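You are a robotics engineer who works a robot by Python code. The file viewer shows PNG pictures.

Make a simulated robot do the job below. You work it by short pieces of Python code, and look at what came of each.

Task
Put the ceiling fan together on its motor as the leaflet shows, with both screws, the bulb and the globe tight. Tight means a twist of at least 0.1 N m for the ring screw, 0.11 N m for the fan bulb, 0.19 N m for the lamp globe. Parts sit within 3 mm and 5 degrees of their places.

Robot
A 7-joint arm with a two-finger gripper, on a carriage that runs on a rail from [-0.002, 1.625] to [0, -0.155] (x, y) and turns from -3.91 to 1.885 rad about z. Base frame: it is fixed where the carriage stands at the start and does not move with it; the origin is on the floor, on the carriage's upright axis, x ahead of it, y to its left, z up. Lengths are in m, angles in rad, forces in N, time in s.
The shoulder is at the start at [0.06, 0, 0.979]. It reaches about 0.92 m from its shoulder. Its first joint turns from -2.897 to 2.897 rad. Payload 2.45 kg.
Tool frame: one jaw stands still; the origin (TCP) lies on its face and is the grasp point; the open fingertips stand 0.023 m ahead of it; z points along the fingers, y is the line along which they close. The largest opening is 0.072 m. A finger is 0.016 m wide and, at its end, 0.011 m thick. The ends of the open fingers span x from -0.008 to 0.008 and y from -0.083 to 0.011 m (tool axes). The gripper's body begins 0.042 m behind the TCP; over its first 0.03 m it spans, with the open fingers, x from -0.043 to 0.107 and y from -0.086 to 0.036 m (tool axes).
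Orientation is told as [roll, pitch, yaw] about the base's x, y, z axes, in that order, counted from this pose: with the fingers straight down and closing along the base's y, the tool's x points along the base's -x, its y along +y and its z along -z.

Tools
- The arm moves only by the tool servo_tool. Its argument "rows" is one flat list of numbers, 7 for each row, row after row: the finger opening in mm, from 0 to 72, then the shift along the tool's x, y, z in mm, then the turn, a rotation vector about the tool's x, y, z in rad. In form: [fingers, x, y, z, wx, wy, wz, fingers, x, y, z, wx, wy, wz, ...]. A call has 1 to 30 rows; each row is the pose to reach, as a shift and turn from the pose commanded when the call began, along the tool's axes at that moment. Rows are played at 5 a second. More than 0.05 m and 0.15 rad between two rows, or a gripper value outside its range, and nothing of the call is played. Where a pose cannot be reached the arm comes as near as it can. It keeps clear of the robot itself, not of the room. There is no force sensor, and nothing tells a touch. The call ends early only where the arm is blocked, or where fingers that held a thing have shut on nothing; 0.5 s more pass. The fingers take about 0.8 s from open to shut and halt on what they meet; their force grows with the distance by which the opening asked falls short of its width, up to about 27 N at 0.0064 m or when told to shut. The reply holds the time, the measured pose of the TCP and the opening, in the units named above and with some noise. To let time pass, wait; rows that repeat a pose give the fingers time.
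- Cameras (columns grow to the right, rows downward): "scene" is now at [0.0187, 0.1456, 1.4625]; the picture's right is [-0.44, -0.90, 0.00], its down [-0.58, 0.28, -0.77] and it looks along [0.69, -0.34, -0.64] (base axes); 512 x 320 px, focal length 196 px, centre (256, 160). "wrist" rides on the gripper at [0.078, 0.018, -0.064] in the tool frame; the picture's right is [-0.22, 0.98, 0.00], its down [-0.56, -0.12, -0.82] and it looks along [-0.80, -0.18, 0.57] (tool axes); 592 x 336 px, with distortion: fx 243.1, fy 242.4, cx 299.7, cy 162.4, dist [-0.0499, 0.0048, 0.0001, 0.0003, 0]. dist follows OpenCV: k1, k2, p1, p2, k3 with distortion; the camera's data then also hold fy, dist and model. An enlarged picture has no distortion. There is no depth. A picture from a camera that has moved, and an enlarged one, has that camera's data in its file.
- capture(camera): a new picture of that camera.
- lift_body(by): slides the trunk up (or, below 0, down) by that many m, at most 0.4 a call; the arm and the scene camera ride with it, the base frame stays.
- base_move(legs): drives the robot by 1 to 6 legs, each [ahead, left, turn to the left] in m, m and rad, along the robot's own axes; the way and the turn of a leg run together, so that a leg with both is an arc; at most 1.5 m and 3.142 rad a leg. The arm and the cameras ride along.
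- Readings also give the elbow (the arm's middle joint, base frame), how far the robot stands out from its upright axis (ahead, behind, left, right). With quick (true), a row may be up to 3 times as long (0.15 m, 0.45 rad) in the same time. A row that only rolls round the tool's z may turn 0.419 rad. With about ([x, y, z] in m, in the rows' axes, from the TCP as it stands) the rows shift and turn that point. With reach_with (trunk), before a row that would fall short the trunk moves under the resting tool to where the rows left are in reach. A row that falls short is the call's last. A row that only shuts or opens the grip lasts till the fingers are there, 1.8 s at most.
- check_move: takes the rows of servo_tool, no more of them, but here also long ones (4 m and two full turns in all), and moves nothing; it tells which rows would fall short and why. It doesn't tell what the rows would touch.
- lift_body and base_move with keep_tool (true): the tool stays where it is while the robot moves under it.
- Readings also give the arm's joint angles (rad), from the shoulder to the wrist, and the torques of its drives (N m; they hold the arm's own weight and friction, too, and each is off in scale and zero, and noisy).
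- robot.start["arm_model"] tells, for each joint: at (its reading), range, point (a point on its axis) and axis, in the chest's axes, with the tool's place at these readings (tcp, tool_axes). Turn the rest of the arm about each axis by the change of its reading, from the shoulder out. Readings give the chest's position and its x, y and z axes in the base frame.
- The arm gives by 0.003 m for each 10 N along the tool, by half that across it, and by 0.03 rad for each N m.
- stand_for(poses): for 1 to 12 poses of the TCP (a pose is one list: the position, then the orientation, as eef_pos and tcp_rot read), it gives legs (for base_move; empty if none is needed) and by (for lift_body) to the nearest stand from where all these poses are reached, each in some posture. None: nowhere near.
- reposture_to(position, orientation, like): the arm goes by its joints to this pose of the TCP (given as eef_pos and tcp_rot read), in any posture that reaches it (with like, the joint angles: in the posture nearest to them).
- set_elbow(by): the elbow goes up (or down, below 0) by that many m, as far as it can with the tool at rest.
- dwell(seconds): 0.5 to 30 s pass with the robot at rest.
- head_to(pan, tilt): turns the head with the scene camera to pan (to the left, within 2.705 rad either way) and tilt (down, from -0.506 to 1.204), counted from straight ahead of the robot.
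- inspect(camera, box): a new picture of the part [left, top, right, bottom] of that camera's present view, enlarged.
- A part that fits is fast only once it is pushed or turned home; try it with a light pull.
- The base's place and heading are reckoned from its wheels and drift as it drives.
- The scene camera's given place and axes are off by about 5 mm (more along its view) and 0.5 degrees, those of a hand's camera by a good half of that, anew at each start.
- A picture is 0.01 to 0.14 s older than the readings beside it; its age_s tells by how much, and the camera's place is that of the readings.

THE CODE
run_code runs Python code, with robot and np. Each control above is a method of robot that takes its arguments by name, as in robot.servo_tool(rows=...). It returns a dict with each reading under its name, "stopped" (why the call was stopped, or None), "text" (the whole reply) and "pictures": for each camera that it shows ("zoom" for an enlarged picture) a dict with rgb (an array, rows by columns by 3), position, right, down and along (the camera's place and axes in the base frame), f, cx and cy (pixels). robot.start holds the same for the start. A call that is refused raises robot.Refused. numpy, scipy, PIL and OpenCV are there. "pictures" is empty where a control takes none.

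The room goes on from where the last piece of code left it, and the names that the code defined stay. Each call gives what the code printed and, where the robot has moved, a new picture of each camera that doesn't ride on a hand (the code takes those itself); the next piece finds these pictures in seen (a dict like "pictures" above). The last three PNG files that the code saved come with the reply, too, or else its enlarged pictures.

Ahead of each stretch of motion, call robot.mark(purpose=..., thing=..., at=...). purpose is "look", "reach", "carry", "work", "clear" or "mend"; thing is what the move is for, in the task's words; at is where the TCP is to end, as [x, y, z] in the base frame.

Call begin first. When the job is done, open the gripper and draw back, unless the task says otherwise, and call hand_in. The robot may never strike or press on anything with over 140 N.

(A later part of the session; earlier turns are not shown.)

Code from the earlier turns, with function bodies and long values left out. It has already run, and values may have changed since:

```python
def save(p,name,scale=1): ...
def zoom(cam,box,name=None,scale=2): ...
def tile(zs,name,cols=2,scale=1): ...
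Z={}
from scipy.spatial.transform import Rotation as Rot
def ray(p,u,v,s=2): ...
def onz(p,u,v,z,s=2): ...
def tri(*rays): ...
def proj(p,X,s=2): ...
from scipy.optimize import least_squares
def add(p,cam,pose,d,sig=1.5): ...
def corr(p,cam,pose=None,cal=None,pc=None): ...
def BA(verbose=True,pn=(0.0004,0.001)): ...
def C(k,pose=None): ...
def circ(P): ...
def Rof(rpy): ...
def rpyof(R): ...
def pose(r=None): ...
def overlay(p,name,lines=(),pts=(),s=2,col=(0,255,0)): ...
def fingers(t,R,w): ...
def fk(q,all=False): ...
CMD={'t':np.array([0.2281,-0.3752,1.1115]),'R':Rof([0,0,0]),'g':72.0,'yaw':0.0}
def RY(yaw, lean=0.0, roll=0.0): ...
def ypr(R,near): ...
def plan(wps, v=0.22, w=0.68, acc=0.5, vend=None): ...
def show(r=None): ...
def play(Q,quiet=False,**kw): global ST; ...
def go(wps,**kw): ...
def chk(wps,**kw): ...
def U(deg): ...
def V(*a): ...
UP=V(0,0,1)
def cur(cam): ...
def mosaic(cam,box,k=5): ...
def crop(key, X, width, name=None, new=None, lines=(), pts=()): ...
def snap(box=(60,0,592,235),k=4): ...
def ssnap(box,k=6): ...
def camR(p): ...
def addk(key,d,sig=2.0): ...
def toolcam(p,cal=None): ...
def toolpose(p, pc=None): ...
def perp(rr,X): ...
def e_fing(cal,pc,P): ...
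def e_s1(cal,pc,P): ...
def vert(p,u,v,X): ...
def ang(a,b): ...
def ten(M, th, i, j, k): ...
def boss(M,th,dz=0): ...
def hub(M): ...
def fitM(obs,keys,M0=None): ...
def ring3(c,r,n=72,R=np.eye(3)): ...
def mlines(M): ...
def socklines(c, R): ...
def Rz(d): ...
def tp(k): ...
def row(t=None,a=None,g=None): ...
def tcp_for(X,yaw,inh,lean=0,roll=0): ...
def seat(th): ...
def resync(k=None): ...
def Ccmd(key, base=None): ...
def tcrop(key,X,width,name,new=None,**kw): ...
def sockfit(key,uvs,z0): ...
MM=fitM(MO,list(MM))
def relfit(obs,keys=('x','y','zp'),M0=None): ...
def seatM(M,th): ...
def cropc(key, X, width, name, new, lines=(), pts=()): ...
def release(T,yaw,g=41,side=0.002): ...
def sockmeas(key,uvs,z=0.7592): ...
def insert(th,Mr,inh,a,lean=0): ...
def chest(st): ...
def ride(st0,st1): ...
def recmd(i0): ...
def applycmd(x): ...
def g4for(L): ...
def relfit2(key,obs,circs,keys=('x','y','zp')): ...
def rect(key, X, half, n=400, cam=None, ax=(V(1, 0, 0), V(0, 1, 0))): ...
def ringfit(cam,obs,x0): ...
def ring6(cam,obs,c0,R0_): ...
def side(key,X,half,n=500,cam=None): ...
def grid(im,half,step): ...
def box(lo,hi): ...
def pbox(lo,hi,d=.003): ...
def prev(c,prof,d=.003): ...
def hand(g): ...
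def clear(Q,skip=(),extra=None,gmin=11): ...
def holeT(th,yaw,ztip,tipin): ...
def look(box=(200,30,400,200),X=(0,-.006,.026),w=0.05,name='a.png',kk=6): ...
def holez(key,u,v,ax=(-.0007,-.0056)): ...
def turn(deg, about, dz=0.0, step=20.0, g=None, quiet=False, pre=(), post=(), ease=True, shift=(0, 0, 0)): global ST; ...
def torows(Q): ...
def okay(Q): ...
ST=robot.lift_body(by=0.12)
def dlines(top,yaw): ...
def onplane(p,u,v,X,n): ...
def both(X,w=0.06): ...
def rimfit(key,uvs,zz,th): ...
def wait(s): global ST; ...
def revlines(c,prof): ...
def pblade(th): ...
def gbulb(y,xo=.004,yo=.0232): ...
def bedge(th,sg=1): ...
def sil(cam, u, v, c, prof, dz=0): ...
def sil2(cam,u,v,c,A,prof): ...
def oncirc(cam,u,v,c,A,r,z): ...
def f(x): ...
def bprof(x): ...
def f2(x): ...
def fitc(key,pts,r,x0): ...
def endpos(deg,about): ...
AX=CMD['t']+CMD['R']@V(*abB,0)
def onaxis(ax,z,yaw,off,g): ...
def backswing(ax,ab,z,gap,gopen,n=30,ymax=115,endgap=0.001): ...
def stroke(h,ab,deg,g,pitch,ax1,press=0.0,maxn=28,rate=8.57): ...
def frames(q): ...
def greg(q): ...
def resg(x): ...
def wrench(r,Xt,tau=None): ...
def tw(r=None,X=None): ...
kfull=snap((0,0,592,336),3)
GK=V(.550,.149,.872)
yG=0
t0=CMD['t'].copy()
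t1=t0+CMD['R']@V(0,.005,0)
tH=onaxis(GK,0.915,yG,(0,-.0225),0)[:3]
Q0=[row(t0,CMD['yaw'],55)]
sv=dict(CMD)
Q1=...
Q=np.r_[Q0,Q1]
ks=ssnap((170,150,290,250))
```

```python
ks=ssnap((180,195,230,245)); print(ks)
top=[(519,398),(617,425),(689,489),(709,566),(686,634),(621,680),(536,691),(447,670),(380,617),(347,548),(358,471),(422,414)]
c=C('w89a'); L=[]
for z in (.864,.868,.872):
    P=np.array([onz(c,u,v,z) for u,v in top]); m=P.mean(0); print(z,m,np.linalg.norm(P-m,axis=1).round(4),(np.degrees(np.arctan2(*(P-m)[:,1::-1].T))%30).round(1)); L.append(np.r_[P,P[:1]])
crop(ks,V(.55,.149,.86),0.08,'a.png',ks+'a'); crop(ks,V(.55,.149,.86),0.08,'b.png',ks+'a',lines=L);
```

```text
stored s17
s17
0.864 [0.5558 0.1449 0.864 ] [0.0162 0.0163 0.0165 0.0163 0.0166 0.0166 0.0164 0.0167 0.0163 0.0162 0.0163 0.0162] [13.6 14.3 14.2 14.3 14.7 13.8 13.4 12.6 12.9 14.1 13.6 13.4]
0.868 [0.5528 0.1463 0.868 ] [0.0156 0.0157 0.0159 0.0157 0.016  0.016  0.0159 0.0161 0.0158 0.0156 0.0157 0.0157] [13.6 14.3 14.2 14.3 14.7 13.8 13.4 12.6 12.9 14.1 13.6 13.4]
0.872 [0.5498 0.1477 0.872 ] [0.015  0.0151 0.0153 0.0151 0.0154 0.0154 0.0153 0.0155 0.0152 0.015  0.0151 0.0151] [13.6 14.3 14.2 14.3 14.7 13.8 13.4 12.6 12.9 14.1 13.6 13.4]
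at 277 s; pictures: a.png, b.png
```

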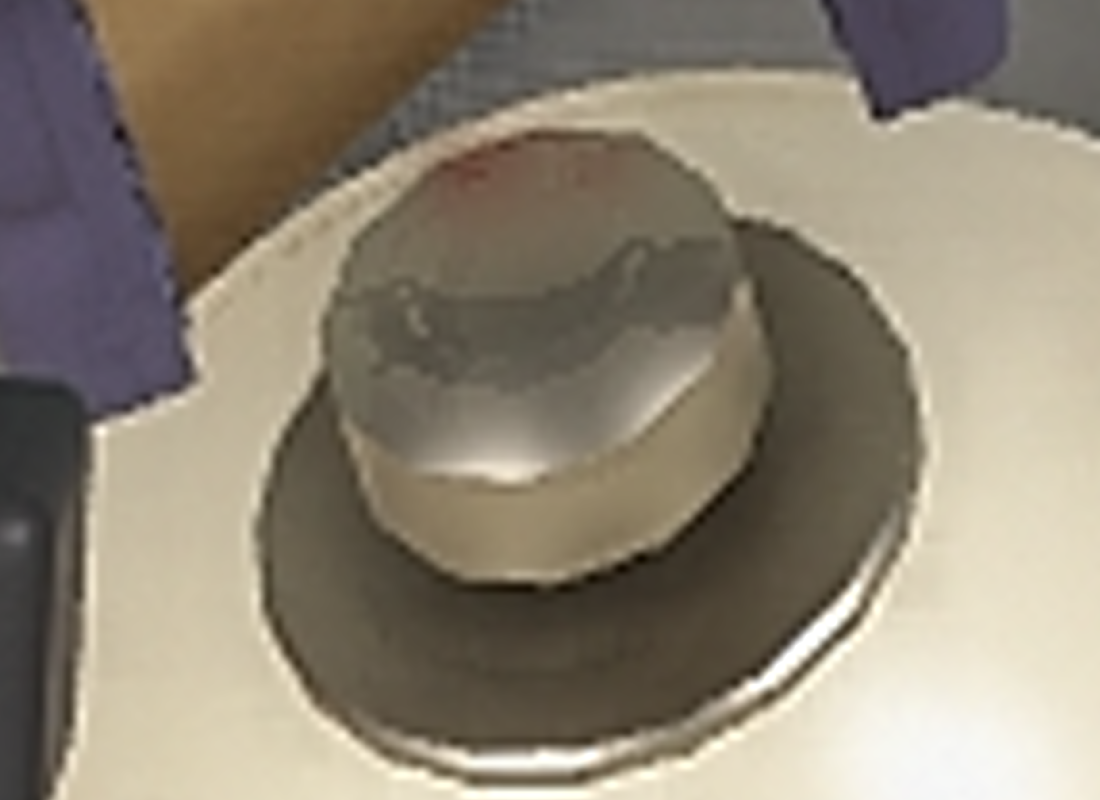

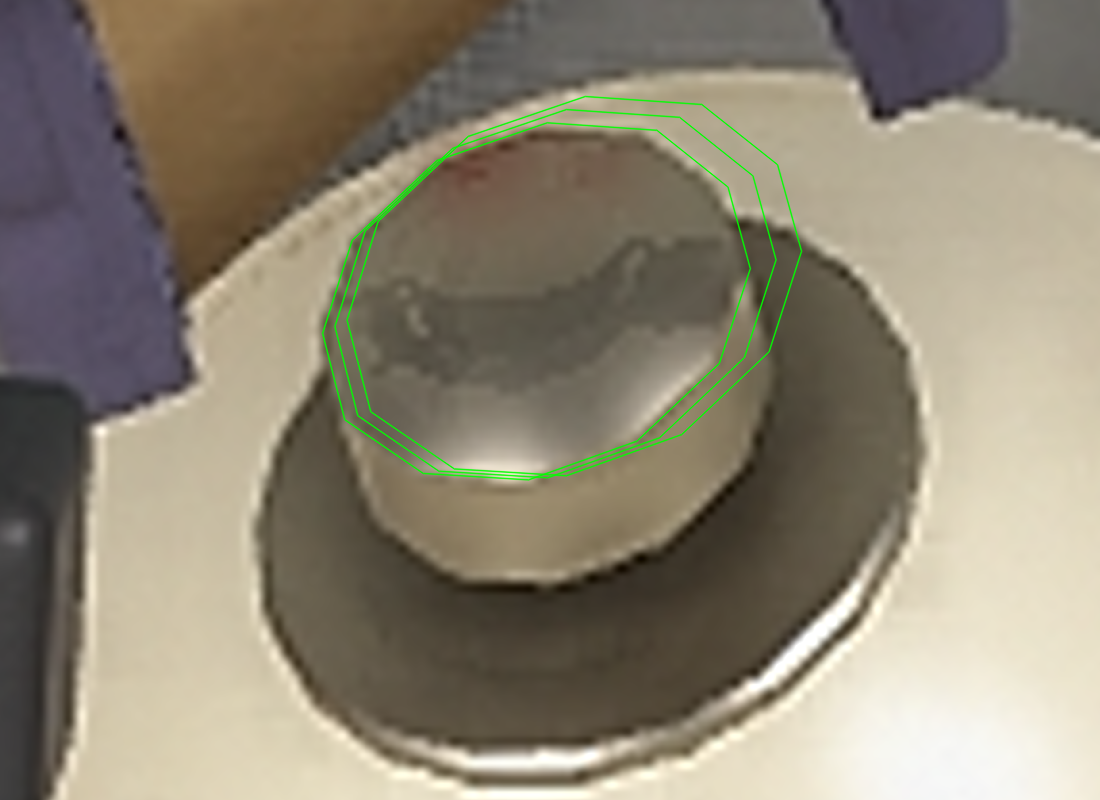

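```python
c=toolcam(Z['w89a']); zt=.0409
P=np.array([onz(c,u,v,zt) for u,v in top]); m=P.mean(0); print(m,np.linalg.norm(P-m,axis=1).mean())
bot=[(533,298),(626,327),(693,392),(440,316),(380,373)]
cap=[(536,137),(627,157),(708,204),(768,270),(802,343),(445,145),(367,183),(313,243),(289,313)]
def ringz(c,pts,m,z0):
    s=least_squares(lambda x:[np.linalg.norm(onz(c,u,v,x[0])[:2]-m[:2])-x[1] for u,v in pts],[z0,.02],x_scale=.001); return s.x,np.abs(s.fun).max()
print(ringz(c,bot,m,.055),ringz(c,cap,m,.064))
H=hand(30); print(H[H[:,2]>.02].min(0),H[H[:,2]>.02].max(0))
```

```text
[-0.002  -0.0231  0.0409] 0.015411938921158691
(array([0.0543, 0.0154]), np.float64(6.036307329463329e-05)) (array([0.0633, 0.0239]), np.float64(0.0003273042519000603))
[-0.008  -0.0415  0.0205] [0.008  0.0115 0.023 ]
at 277 s; pictures: none, as the robot has not moved
```

```python
kc=CMD['t']+RY(.33,-.15,-.1)@m; yG=-1.5
tG=onaxis(kc,kc[2]+.006,yG,(0,-.0149-.002),0)[:3]; print(kc,tG)
robot.mark(purpose='reach',thing='lamp globe',at=tG.tolist())
go([(tG+V(0,.0015,.018),yG,38),(tG,yG,38)],v=0.06); tw()
k,im=look((180,20,420,220),V(0,-.015,.02),0.07,'a.png',kk=4)
```

```text
[0.5522 0.1483 0.8741] [0.5527 0.1652 0.8801]
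t=278.3 pos [0.5518 0.1647 0.8778] ypr [-1.6  -0.11  0.  ] grip 0.0375 err mm [-0.9 -0.5 -2.3] mrad [-0.1 -2.  -1.8] stopped None
   q [-0.958, 1.194, -1.016, 1.789, 0.949, 1.147, -0.908] tau [-0.67, -22.45, -10.09, -2.93, -0.1, -0.18, -0.02] chest z 1.0997
   force [ 1.3 -0.1 -2. ] moment [-0.014 -0.179  0.006]
stored w90
cam-implied TCP [0.5514 0.1634 0.8781] [-1.71 -0.07 -0.02] minus cmd mm [-1.27 -1.8  -2.04]
at 278 s; pictures: scene, a.png
```

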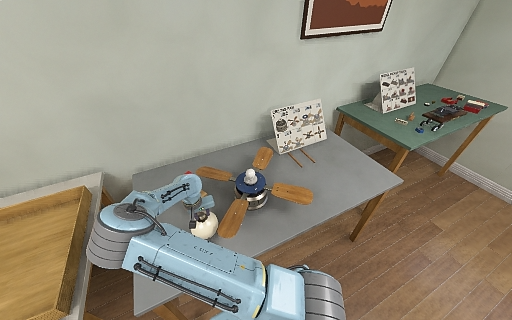

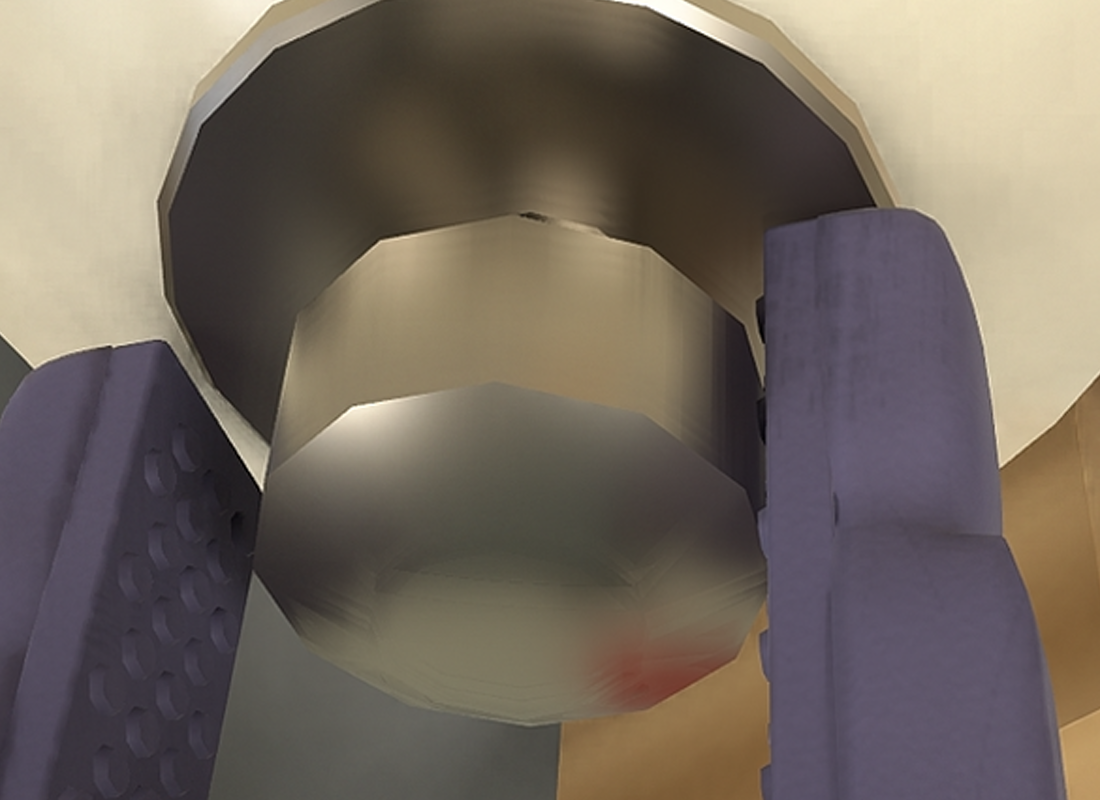

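```python
def fitknob(key,top,bot,free=False):
    c=toolcam(Z[key])
    def f(x):
        r=.0154; out=[]
        for dz,pts in((0,top),(x[4],bot)):
            for i,(u,v) in pts.items(): out+=list(proj(c,V(x[0],x[1],x[2]+dz)+r*U(x[3]*1000+30*i))[0]-(u,v))
        return out
    s=least_squares(f,[0,-.017,.007,.015,.0134],x_scale=.001); print((s.x*1000).round(2),np.round(s.fun,1)); return s.x
kn=fitknob('w90a',{0:(496,381),1:(641,412),2:(747,488),-1:(352,406),-2:(268,478),-3:(253,568)},{0:(520,213),1:(648,247),2:(742,321),-1:(380,240),-2:(298,316)})
kg0=snap((140,0,420,140),3); print(kg0); tcrop(kg0,V(0,-.015,.06),0.17,'a.png',kg0+'a');
```

```text
[  0.02 -16.27   5.77  14.26  13.45] [-0.4 -0.4  2.1  0.3 -2.  -0.4  1.6  0.3 -1.8  0.1  1.7  0.3 -6.8  0.8  1.6 -0.9  2.1  2.3  1.2 -0.1  0.9 -2.5]
stored w91
w91
at 278 s; pictures: a.png
```

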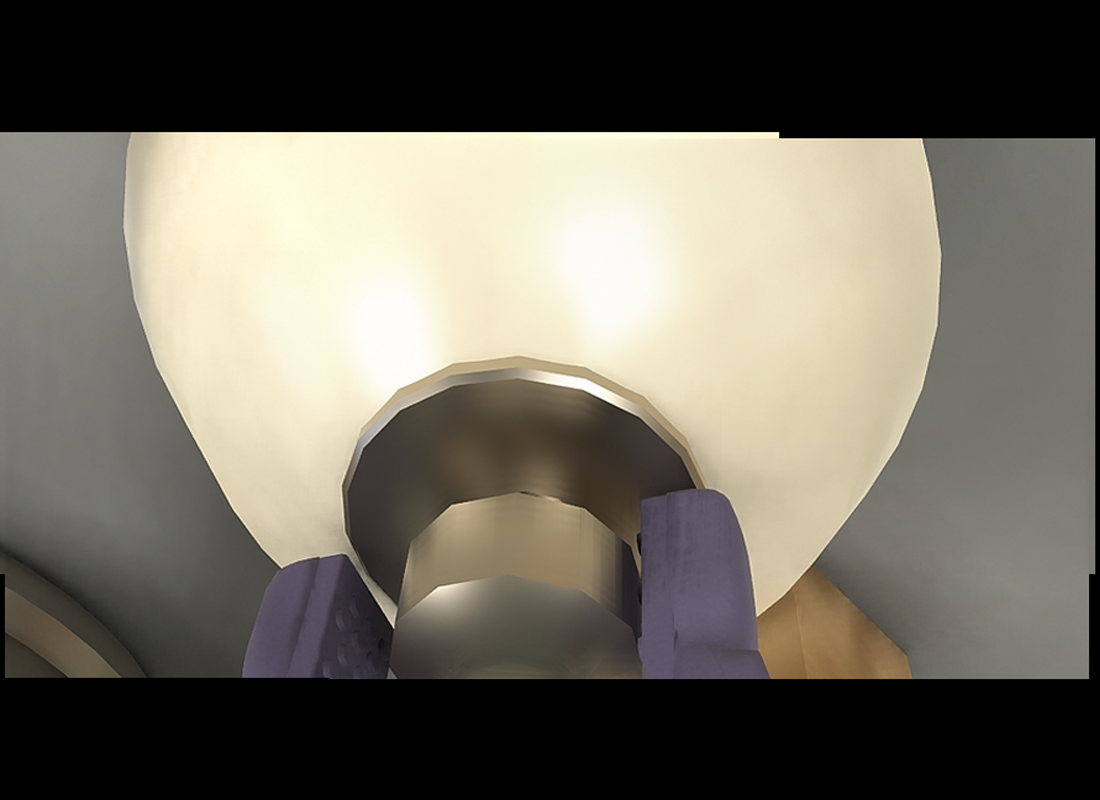

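```python
t1=CMD['t']+CMD['R']@V(0,-.0016,0)
robot.mark(purpose='reach',thing='lamp globe',at=t1.tolist())
play([row(t1,yG,34),row(t1,yG,22)]); abG=(0,-.0146); tw(X=(0,-.0146,.012))
k,im=look((140,0,420,220),V(0,-.015,.02),0.07,'a.png',kk=4); tcrop(k,V(0,-.015,.06),0.17,'b.png',k+'b')
GP=[(.040,.138),(.042,.122),(.055,.105),(.063,.083),(.058,.062),(.044,.042),(.025,.030)]
GL=np.array([V(0,-.0146,z)+U(a)*np.interp(-z,[-p[1] for p in GP],[p[0] for p in GP]) for z in np.linspace(.03,.138,30) for a in range(0,360,6)])
yO=10; tO=onaxis(AX,1.098,yO,abG,0)[:3]
Q=plan([(t1+V(.004,.004,.03),yG,None),(t1+V(.008,.004,.135),yG,None),((t1+tO)/2*V(1,1,0)+V(-.012,.04,1.092),4,None),(tO+V(-.012,.036,.004),9,None),(tO,yO,None)],v=0.16)
print(len(Q),clear(Q,skip=('bulb','globe'),extra=GL),okay(Q))
for q in Q:
    b=q[:3]+RY(*q[3:6])@V(0,-.0146,.138); print(b.round(3),round(float(np.linalg.norm((b-AX)[:2])),3))
```

```text
t=279.2 pos [0.5515 0.164  0.8771] ypr [-1.6  -0.11 -0.11] grip 0.029 err mm [-1.1  0.4 -3. ] mrad [-2.1 -1.9 -1.8] stopped None
   q [-0.958, 1.194, -1.016, 1.791, 0.951, 1.145, -0.909] tau [-1.02, -21.44, -10.18, -3.27, -0.1, -0.26, 0.02] chest z 1.0997
   force [ 0.3  0.7 -0.7] moment [ 0.273 -0.101  0.069]
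stored w92
cam-implied TCP [0.5512 0.1621 0.8781] [-1.69 -0.14 -0.08] minus cmd mm [-1.45 -1.55 -2.03]
17 rows: every row is in reach
17 {'NL': 33} True
[0.553 0.15  0.749] 0.288
[0.556 0.153 0.767] 0.289
[0.557 0.153 0.797] 0.289
[0.558 0.153 0.829] 0.289
[0.559 0.153 0.86 ] 0.288
[0.562 0.15  0.891] 0.284
[0.567 0.13  0.915] 0.265
[0.572 0.105 0.933] 0.239
[0.578 0.078 0.947] 0.211
[0.585 0.048 0.955] 0.181
[0.594 0.018 0.958] 0.15
[ 0.603 -0.011  0.961] 0.118
[ 0.613 -0.041  0.963] 0.087
[ 0.623 -0.071  0.964] 0.056
[ 0.632 -0.099  0.964] 0.026
[ 0.638 -0.117  0.961] 0.007
[ 0.64  -0.124  0.96 ] 0.0
at 279 s; pictures: scene, a.png, b.png
```

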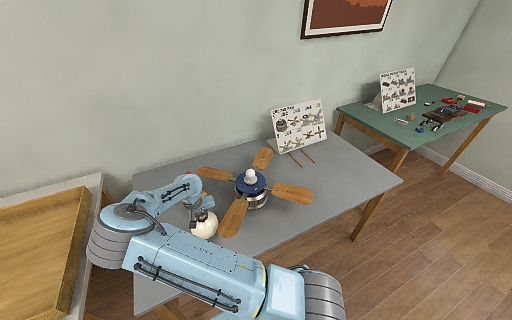

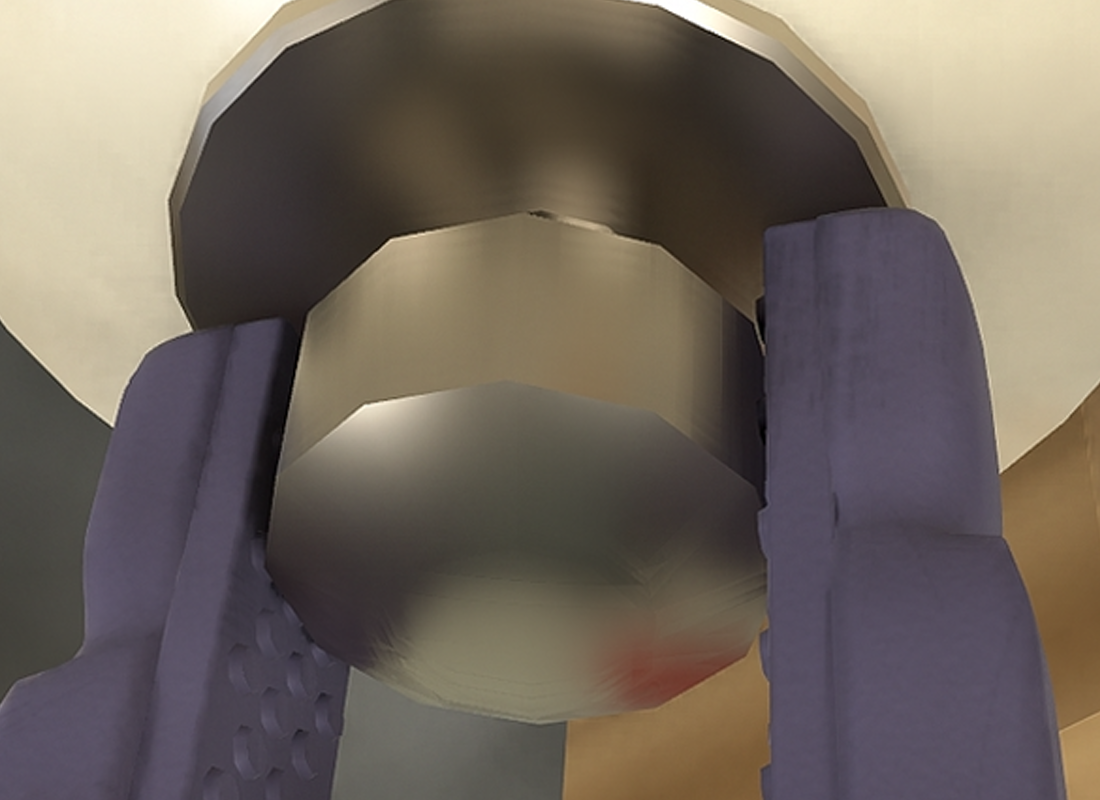

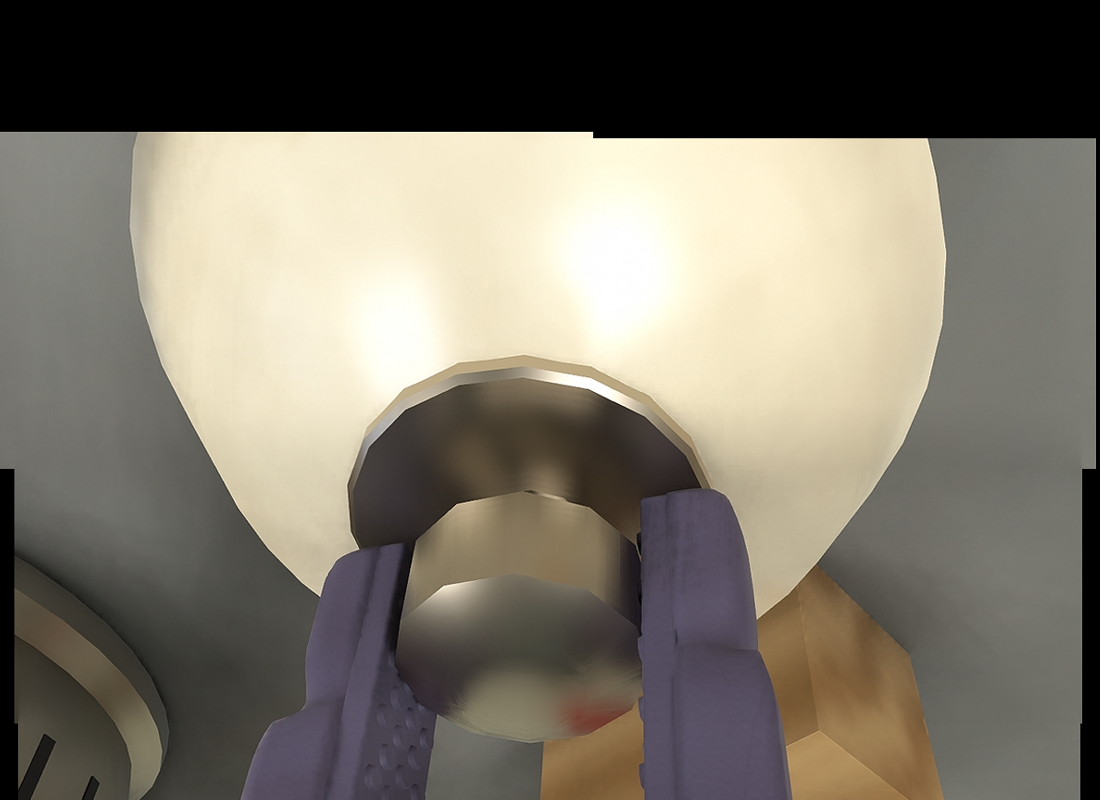

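```python
abG=(0,-.0152); tO=onaxis(AX,1.098,yO,abG,0)[:3]
Q=plan([(t1+V(.004,.004,.03),yG,None),(t1+V(.008,.004,.135),yG,None),((t1+tO)/2*V(1,1,0)+V(-.012,.04,1.092),4,None),(tO+V(-.012,.036,.004),9,None),(tO,yO,None)],v=0.13,acc=0.8)
robot.mark(purpose='carry',thing='lamp globe',at=(tO-UP*.08).tolist())
play(Q); tw(X=(0,-.015,.012)); print(ST['elbow'])
k,im=look((140,0,420,220),V(0,-.015,.02),0.07,'a.png',kk=4); tcrop(k,V(0,-.015,.06),0.17,'b.png',k+'b')
ks=ssnap((215,125,285,205)); crop(ks,V(.6405,-.1236,.95),0.30,'c.png',ks+'a');
```

```text
t=284.1 pos [ 0.6376 -0.1093  1.097 ] ypr [ 9.8  -0.4  -0.23] grip 0.0288 err mm [-0.1 -0.5 -1. ] mrad [-2.7 -7.6 -3.5] stopped None
   q [-0.349, 0.883, -1.028, 1.389, 0.318, 1.527, -1.333] tau [-0.71, -23.35, -8.88, -6.61, -0.02, -0.28, -0.03] chest z 1.0989
   force [ 2.6  1.  -2.3] moment [ 0.181 -0.531 -0.014]
[0.3752, 0.0785, 1.343]
stored w93
cam-implied TCP [ 0.6367 -0.1106  1.0979] [ 9.7  -0.34 -0.1 ] minus cmd mm [-1.01 -1.79 -0.1 ]
stored s18
at 284 s; pictures: scene, a.png, b.png, c.png
```

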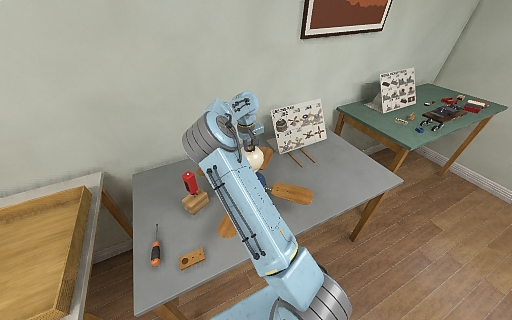

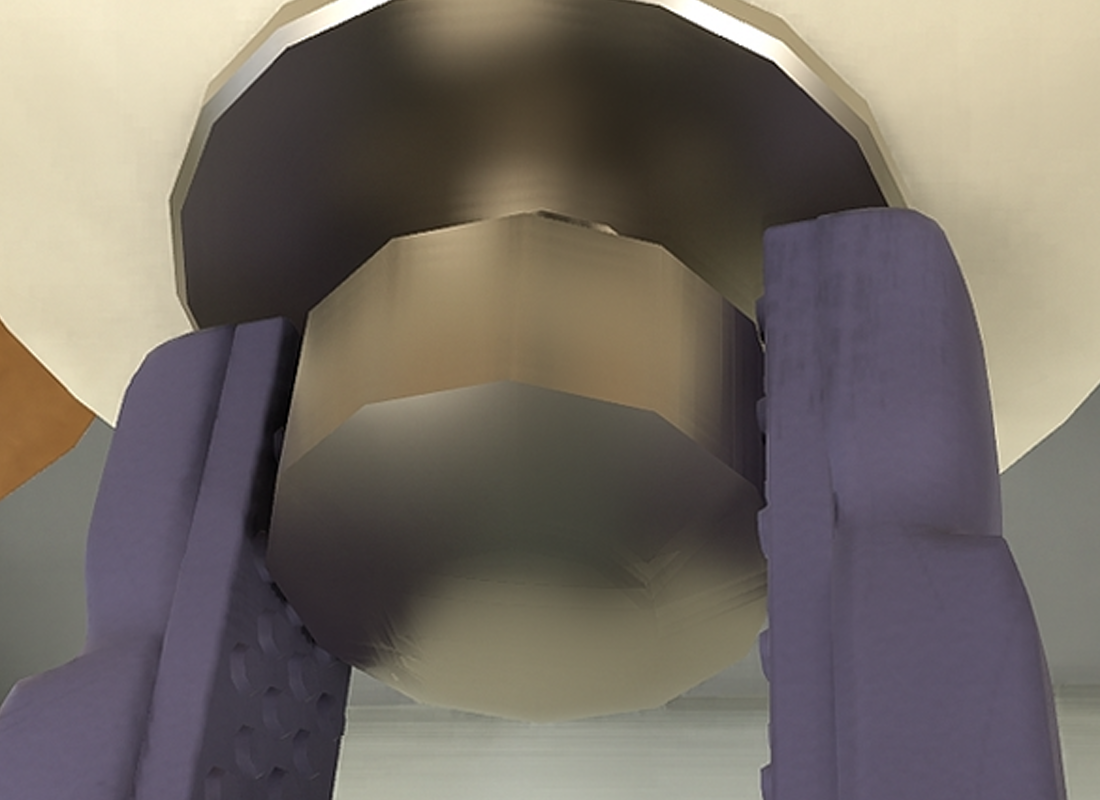

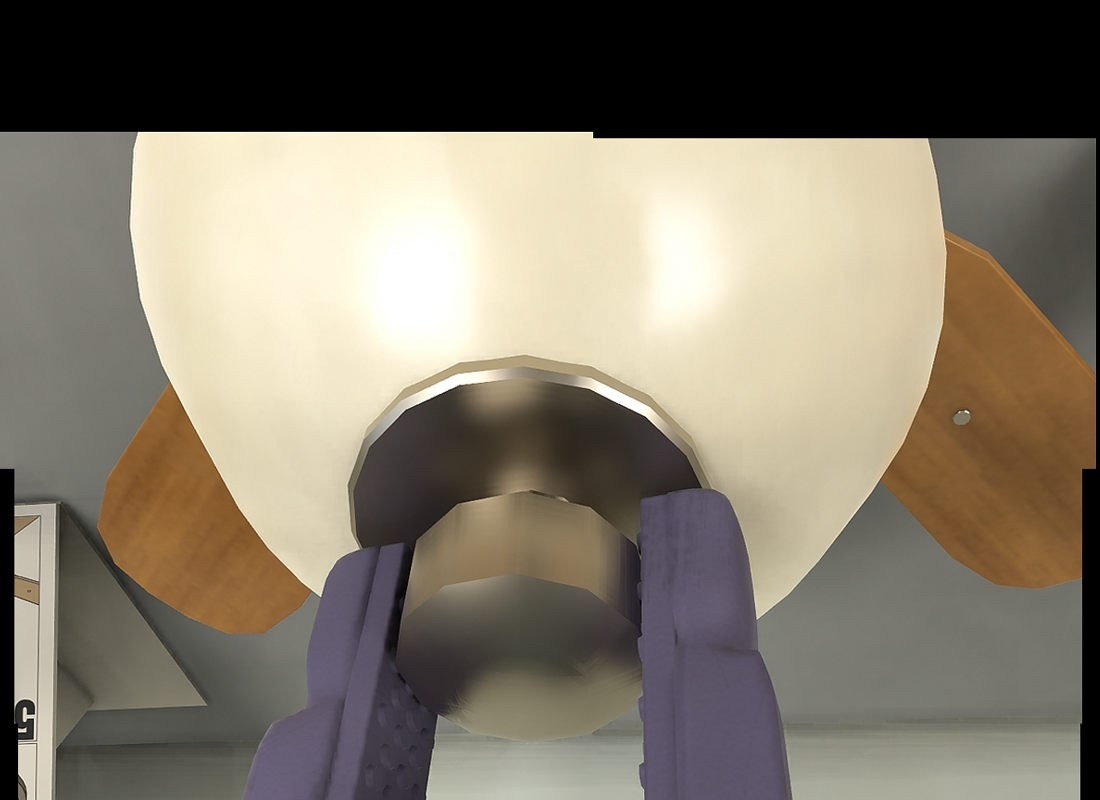

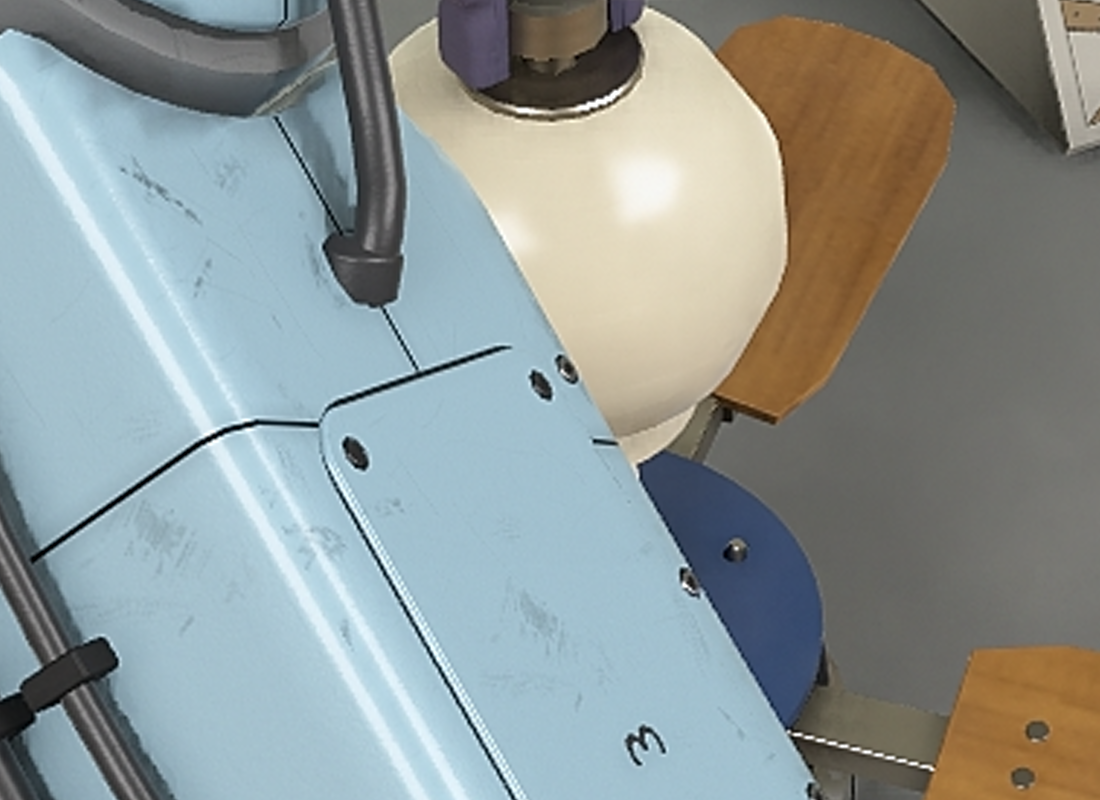

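```python
kn=fitknob('w93a',{0:(509,380),1:(654,411),-1:(364,405),-2:(279,477),-3:(266,565)},{0:(531,211),1:(659,244),2:(753,320),-1:(391,239),-2:(308,314)})
def Rmean(key):
    b=Z[key]; return Rot.from_matrix([pose(b['st'])[1],toolpose(b)[1],Rz(np.degrees(np.arctan2(*b['st']['chest axes'][0][1::-1])))@fk(b['st']['joint angles'])[1]]).mean().as_matrix()
Rg=Rot.from_matrix([Rmean('w90'),Rmean('w92')]).mean().as_matrix()
col=kn[:3]+Rg.T@V(0,0,-1)*(0.1375-kn[2]); print('collar in tool',col)
abG=(kn[0],kn[1]); yS=95
z1=1.030; z0=CMD['t'][2]
n=12; inc=np.r_[.35,.8,np.ones(n-4),.8,.35]; s=np.cumsum(inc)/inc.sum()
Q=np.array([onaxis(AX,z0+(z1-z0)*f,yO+(yS-yO)*f,col,22) for f in s]); print(okay(Q))
robot.mark(purpose='carry',thing='lamp globe',at=(Q[-1,:3]-UP*.01).tolist())
play(Q); tw(X=(0,-.015,.012)); print(ST['elbow'])
k=snap((60,0,540,200),3); tp(k); tcrop(k,V(0,-.015,.06),0.27,'b.png',k+'b')
ks=ssnap((215,125,285,205)); crop(ks,V(.6405,-.1236,.92),0.25,'c.png',ks+'a');
```

```text
[ -0.23 -15.7    6.    14.27  13.51] [-1.2 -0.8  0.7 -0.1  1.9 -0.2 -0.8 -0.5 -0.1  1.6 -6.5  1.1  1.4  0.4  1.2  1.5  1.7 -0.8  2.  -2.3]
collar in tool [ 0.     -0.0156  0.1375]
12 rows: every row is in reach
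True
t=287.0 pos [ 0.6244 -0.1259  1.0293] ypr [95.34  0.29  0.06] grip 0.0288 err mm [-0.4 -0.8 -0.7] mrad [-5.1  0.5  5.9] stopped None
   q [-0.129, 0.796, -0.579, 1.503, 0.168, 1.161, -2.557] tau [-1.26, -23.62, -5.01, -8.01, 0.0, -0.07, -0.04] chest z 1.0996
   force [-1.1  0.5 -2.4] moment [-0.167  0.288  0.029]
[0.3736, 0.0167, 1.3599]
stored w94
cam-implied TCP [ 0.6255 -0.1252  1.0294] [95.25  0.16 -0.05] minus cmd mm [ 0.75 -0.05 -0.6 ]
stored s19
at 287 s; pictures: scene, b.png, c.png
```

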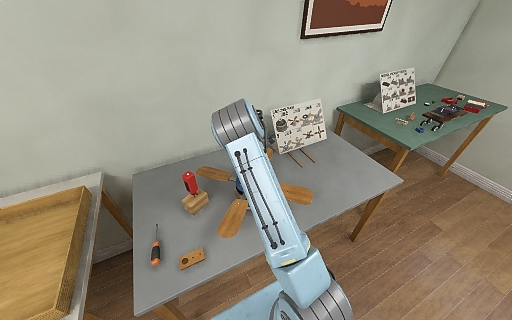

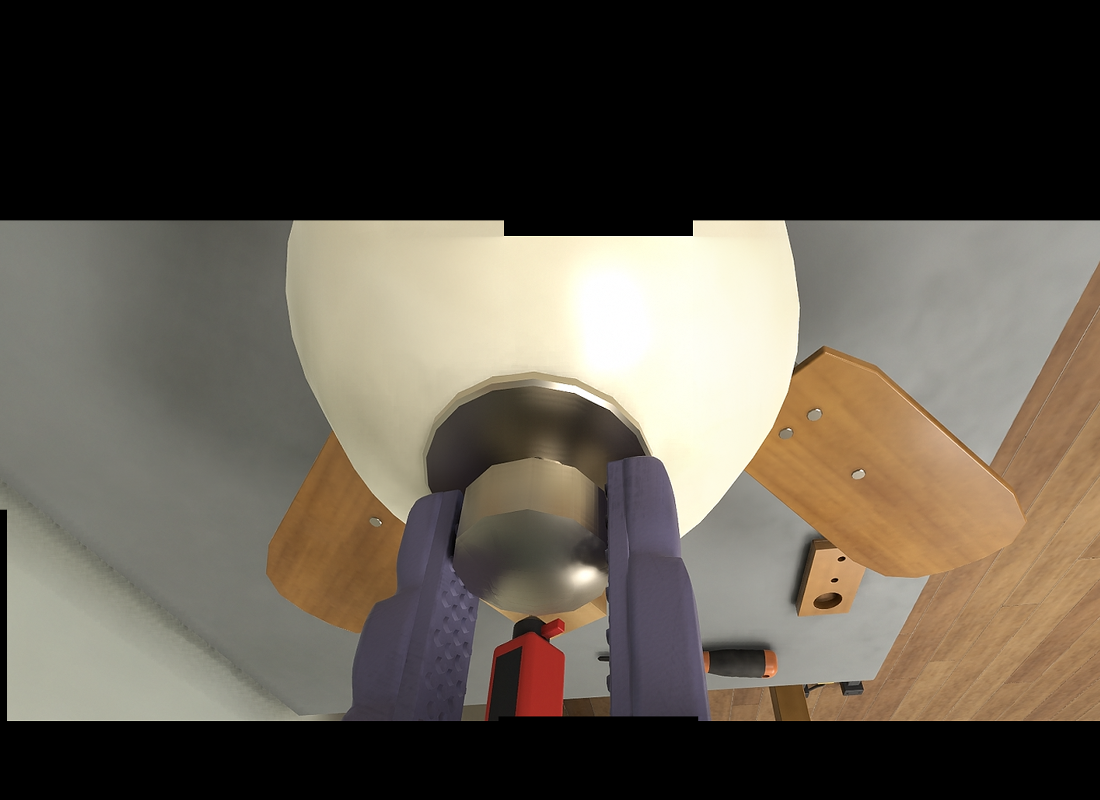

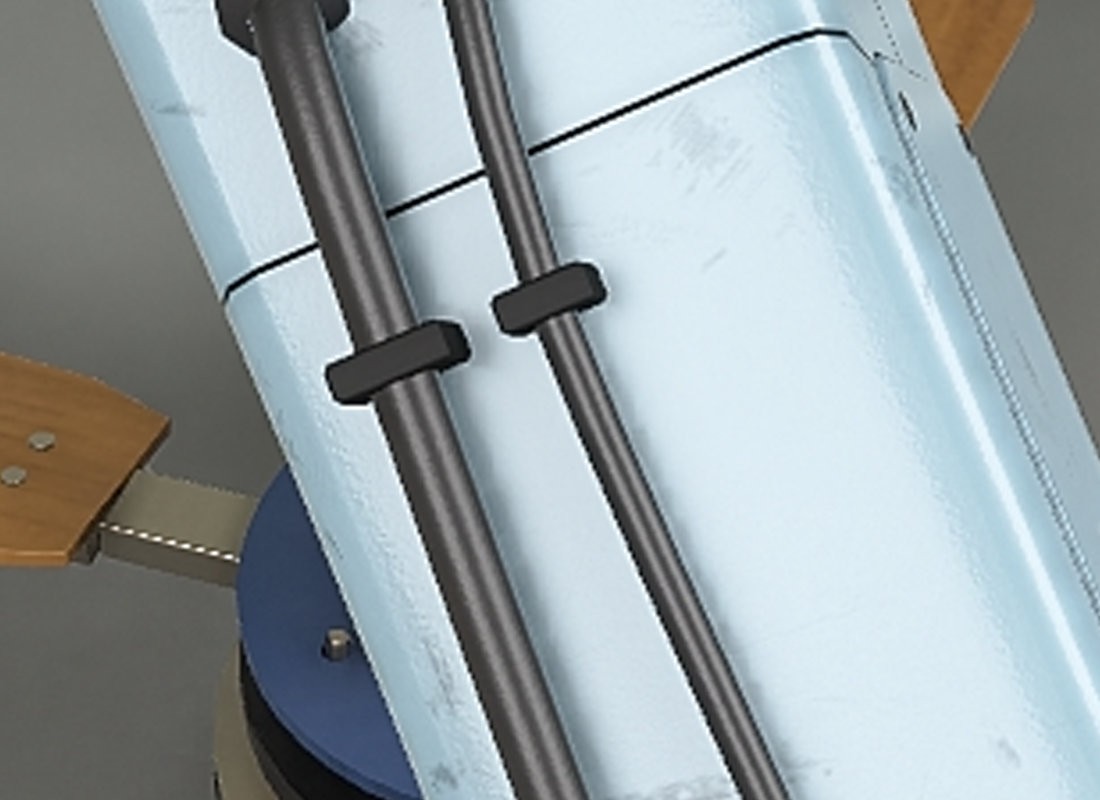

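```python
tcrop('w72',V(0,-.015,.03),0.20,'a.png','w72b'); tcrop('w94',V(0,-.005,.03),0.16,'b.png','w94c');
```

```text
at 287 s; pictures: a.png, b.png
```

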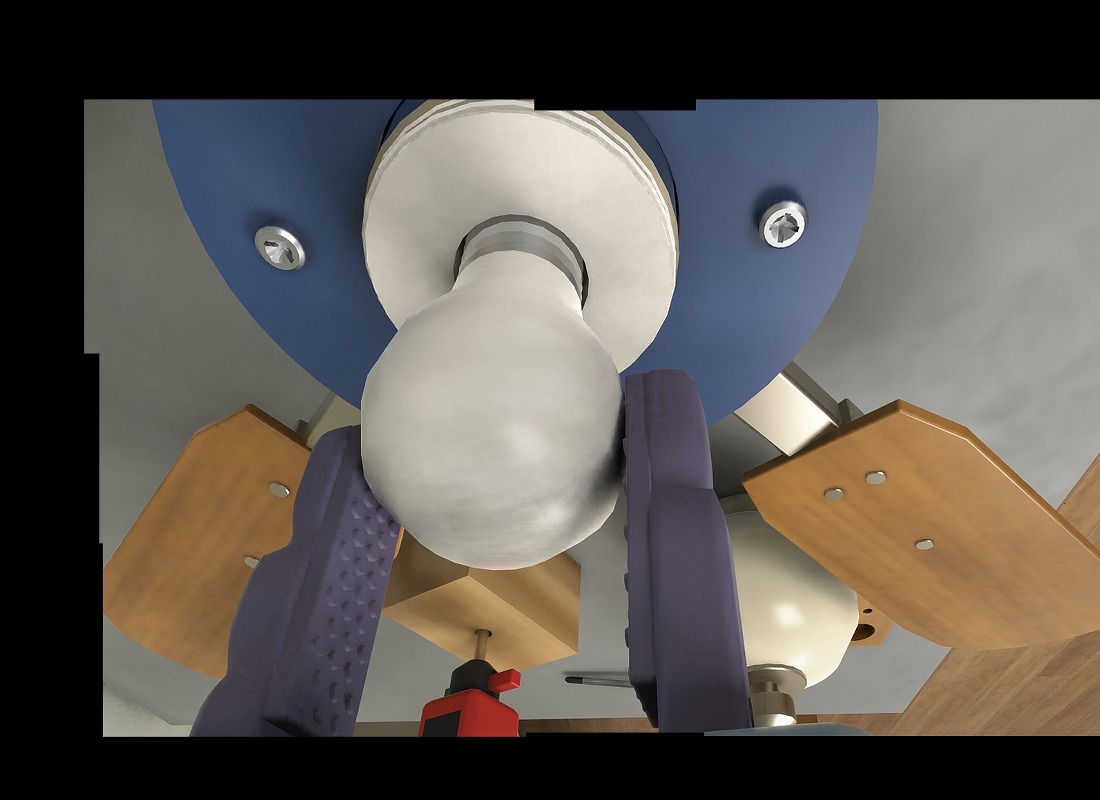

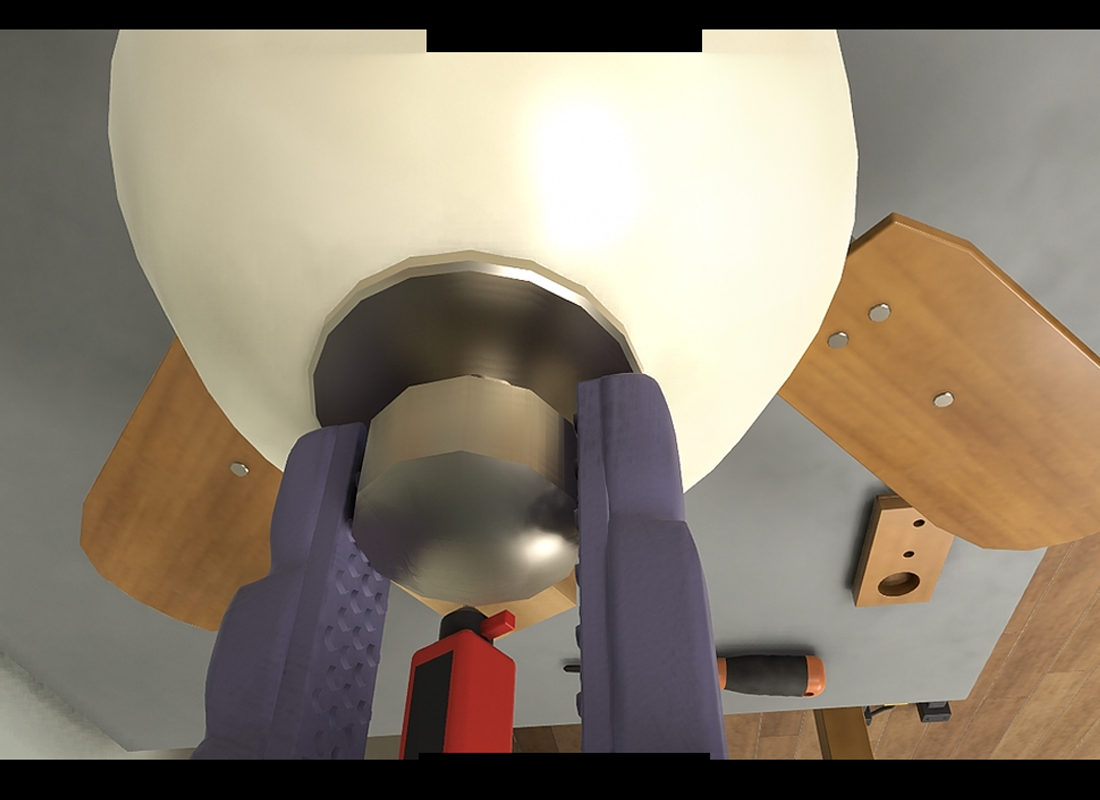

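```python
def camrel(key,t):
    R=Rmean(Z[key]['pose']); q=toolcam(Z[key]); q['position']=t+R@q['position']
    for n in('right','down','along'): q[n]=R@q[n]
    return q
def tmean(key):
    b=Z[key]; s=b['st']; return np.array([pose(s)[0],toolpose(b)[0],V(0,0,1.0992)+fk(s['joint angles'])[0]])
t72=-Rmean('w72')@V(.00332,-.022,.06439)
dk=tmean('w94')-tmean('w72'); print('kin deltas',dk)
R94=Rmean('w94'); print('collar rel hub by kin',(t72+dk+R94@col)*1000)
o72=[(252.5,562),(875,478),(834,494.5),(924.5,545)]; o94=[(238.5,469.5),(879.5,313),(838,340),(944,400)]
c72=camrel('w72b',t72); cs=C('s16_c'); os_=[(436,165),(689,473),(656,468),(628,563)]
for zr in (-.026,-.028,-.030,-.032):
    P=np.array([onz(c72,u,v,zr) for u,v in o72])
    s=least_squares(lambda t:(proj(camrel('w94c',t),P)-o94).ravel(),t72+dk.mean(0),x_scale=.001)
    print(zr,np.linalg.norm(P[:,:2],axis=1).round(4),'collar',((s.x+R94@col)*1000).round(2),s.fun.round(1))
def f(x):
    P=x[6:].reshape(-1,3); cc=dict(cs); cc['position']=cs['position']-hub(MM)+x[3:6]
    return np.r_[(proj(c72,P[:4])-o72).ravel(),(proj(camrel('w94c',x[:3]),P[:4])-o94).ravel(),(proj(cc,P)-(os_+[(833,315)])).ravel(),proj(c72,P[4])[0]-(783,227),(np.linalg.norm(P[4,:2])-.057)/.0002,x[3:6]/.0015,(x[2]-(t72+dk.mean(0))[2])/.0006]
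s=least_squares(f,np.r_[t72+dk.mean(0),0,0,0,P.ravel(),-.057,0,-.017],x_scale=.001); print(s.x[6:].reshape(-1,3),s.x[3:6],'collar',((s.x[:3]+R94@col)*1000).round(2),s.fun.round(1))
```

```text
kin deltas [[ 0.0073 -0.0026  0.0785]
 [ 0.0074  0.0003  0.0792]
 [ 0.0063 -0.0003  0.079 ]]
collar rel hub by kin [[ 0.3003 -2.0349  5.2925]
 [ 0.3729  0.8974  5.9956]
 [-0.7035  0.2193  5.7924]]
-0.026 [0.1855 0.1381 0.1351 0.1857] collar [-0.29 -0.21  3.85] [-0.   0.1  0.1  1.  -0.2 -1.1  0.1 -0.1]
-0.028 [0.1888 0.1403 0.1374 0.1886] collar [-0.28 -0.21  4.84] [-0.   0.1  0.1  1.  -0.2 -1.1  0.1 -0.1]
-0.03 [0.1921 0.1426 0.1397 0.1915] collar [-0.27 -0.22  5.83] [-0.   0.1  0.1  1.  -0.2 -1.1  0.1 -0.1]
-0.032 [0.1955 0.1448 0.142  0.1944] collar [-0.27 -0.22  6.83] [-0.   0.1  0.1  1.  -0.2 -1.1  0.1 -0.1]
[[ 0.1341  0.135  -0.029 ]
 [-0.1038  0.0935 -0.0273]
 [-0.0929  0.1048 -0.0303]
 [-0.1341  0.1345 -0.0289]
 [-0.0568  0.0003 -0.018 ]] [-0.      0.0017 -0.0002] collar [-0.25 -0.3   5.44] [ 0.  -0.2  0.2  0.2 -0.2  0.   0.   0.   0.3 -0.1 -0.3 -0.2 -0.   0.2  0.1 -0.1 -0.3 -0.6  0.1  0.1  0.5  0.2 -0.2 -0.1 -0.4  0.4  1.  -0.1 -1.  -0.   1.1
 -0.1 -0.4]
at 287 s; pictures: none, as the robot has not moved
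```

```python
XG_=(0,-.0157,.012)
t2=CMD['t']+V(.0003,.0003,-.009)
robot.mark(purpose='carry',thing='lamp globe',at=t2.tolist())
go([(t2,yS,None)],v=0.015); w=tw(X=XG_)
k=snap((60,0,540,200),3); tp(k); tcrop(k,V(0,-.005,.03),0.16,'b.png',k+'c');
```

```text
t=288.4 pos [ 0.6244 -0.1265  1.0176] ypr [95.23  0.29  0.06] grip 0.0288 err mm [-0.7 -1.7 -3.4] mrad [-5.1  0.6  3.9] stopped None
   q [-0.124, 0.81, -0.571, 1.51, 0.182, 1.134, -2.553] tau [-0.65, -24.13, -4.73, -7.63, 0.16, -0.28, -0.07] chest z 1.0996
   force [-0.4  1.  -1.6] moment [ 0.245  0.152 -0.012]
stored w95
cam-implied TCP [ 0.6251 -0.1256  1.0191] [95.13  0.08  0.05] minus cmd mm [-0.01 -0.8  -1.93]
at 288 s; pictures: scene, b.png
```

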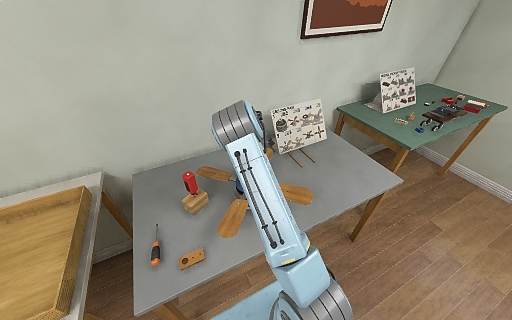

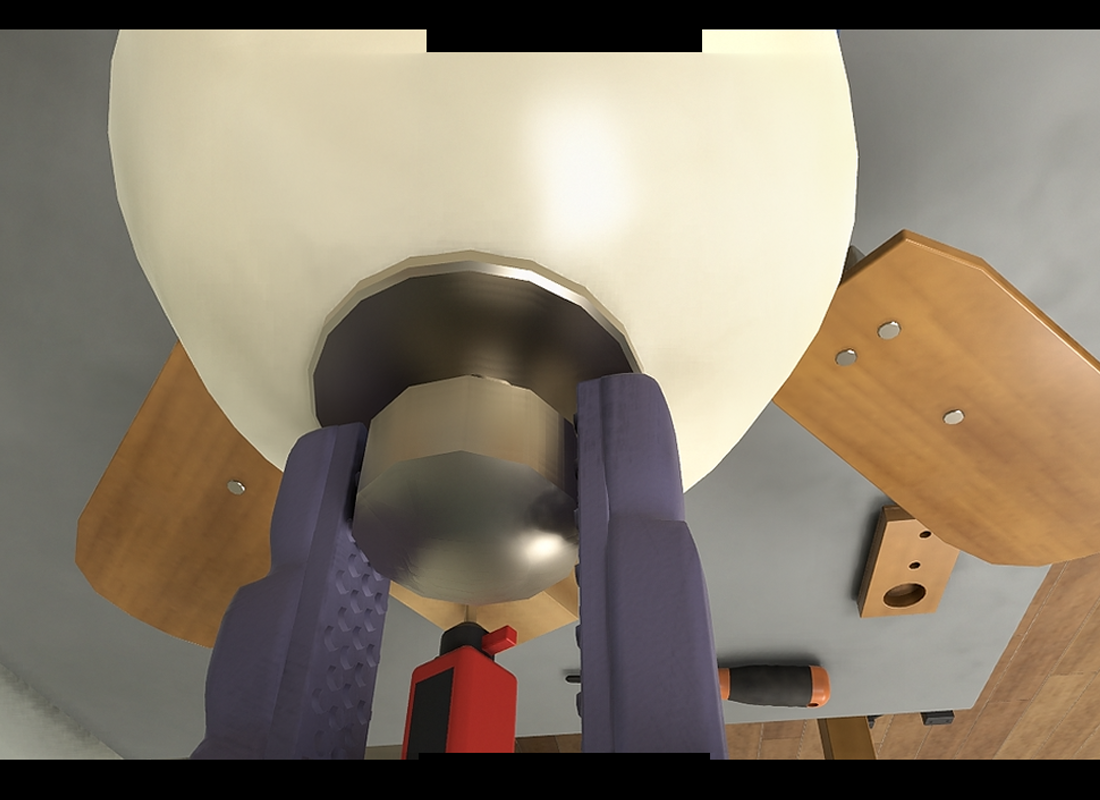

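```python
RIV=s.x[6:].reshape(-1,3)[:4].copy()
def rivfit(key,o,c=None):
    R=Rmean(Z[key]['pose']); ok=[i for i,p in enumerate(o) if p]
    s_=least_squares(lambda t:(proj(camrel(key,t),RIV[ok])-[o[i] for i in ok]).ravel(),V(0,0,.13),x_scale=.001); print('tcp',(s_.x*1000).round(2),'collar',((s_.x+R@(col if c is None else c))*1000).round(2),s_.fun.round(1)); return s_.x
rivfit('w95c',[(236,487.5),(889.5,330.5),(846,357.5),(953.5,417.5)])
t2=CMD['t']+V(0,0,-.005)
robot.mark(purpose='carry',thing='lamp globe',at=t2.tolist())
go([(t2,yS,None)],v=0.012); w=tw(X=XG_)
k=snap((60,0,540,200),3); tp(k); tcrop(k,V(0,-.005,.03),0.16,'b.png',k+'c');
```

```text
tcp [-14.89  -1.36 133.46] collar [ 0.54 -0.43 -4.06] [-0.  -0.1 -0.7  0.1  0.3  0.3  0.5 -0.3]
t=289.5 pos [ 0.6244 -0.1247  1.0146] ypr [95.23  0.17  0.06] grip 0.0288 err mm [-0.7  0.1 -1.4] mrad [-3.1  0.7  3.9] stopped None
   q [-0.122, 0.812, -0.567, 1.517, 0.188, 1.122, -2.552] tau [-0.64, -23.29, -4.78, -8.02, 0.01, -0.14, -0.04] chest z 1.0996
   force [ 0.1 -0.7 -1.4] moment [-0.289  0.101  0.01 ]
stored w96
cam-implied TCP [ 0.6238 -0.1262  1.0143] [95.2   0.2   0.08] minus cmd mm [-1.32 -1.42 -1.7 ]
at 290 s; pictures: scene, b.png
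```

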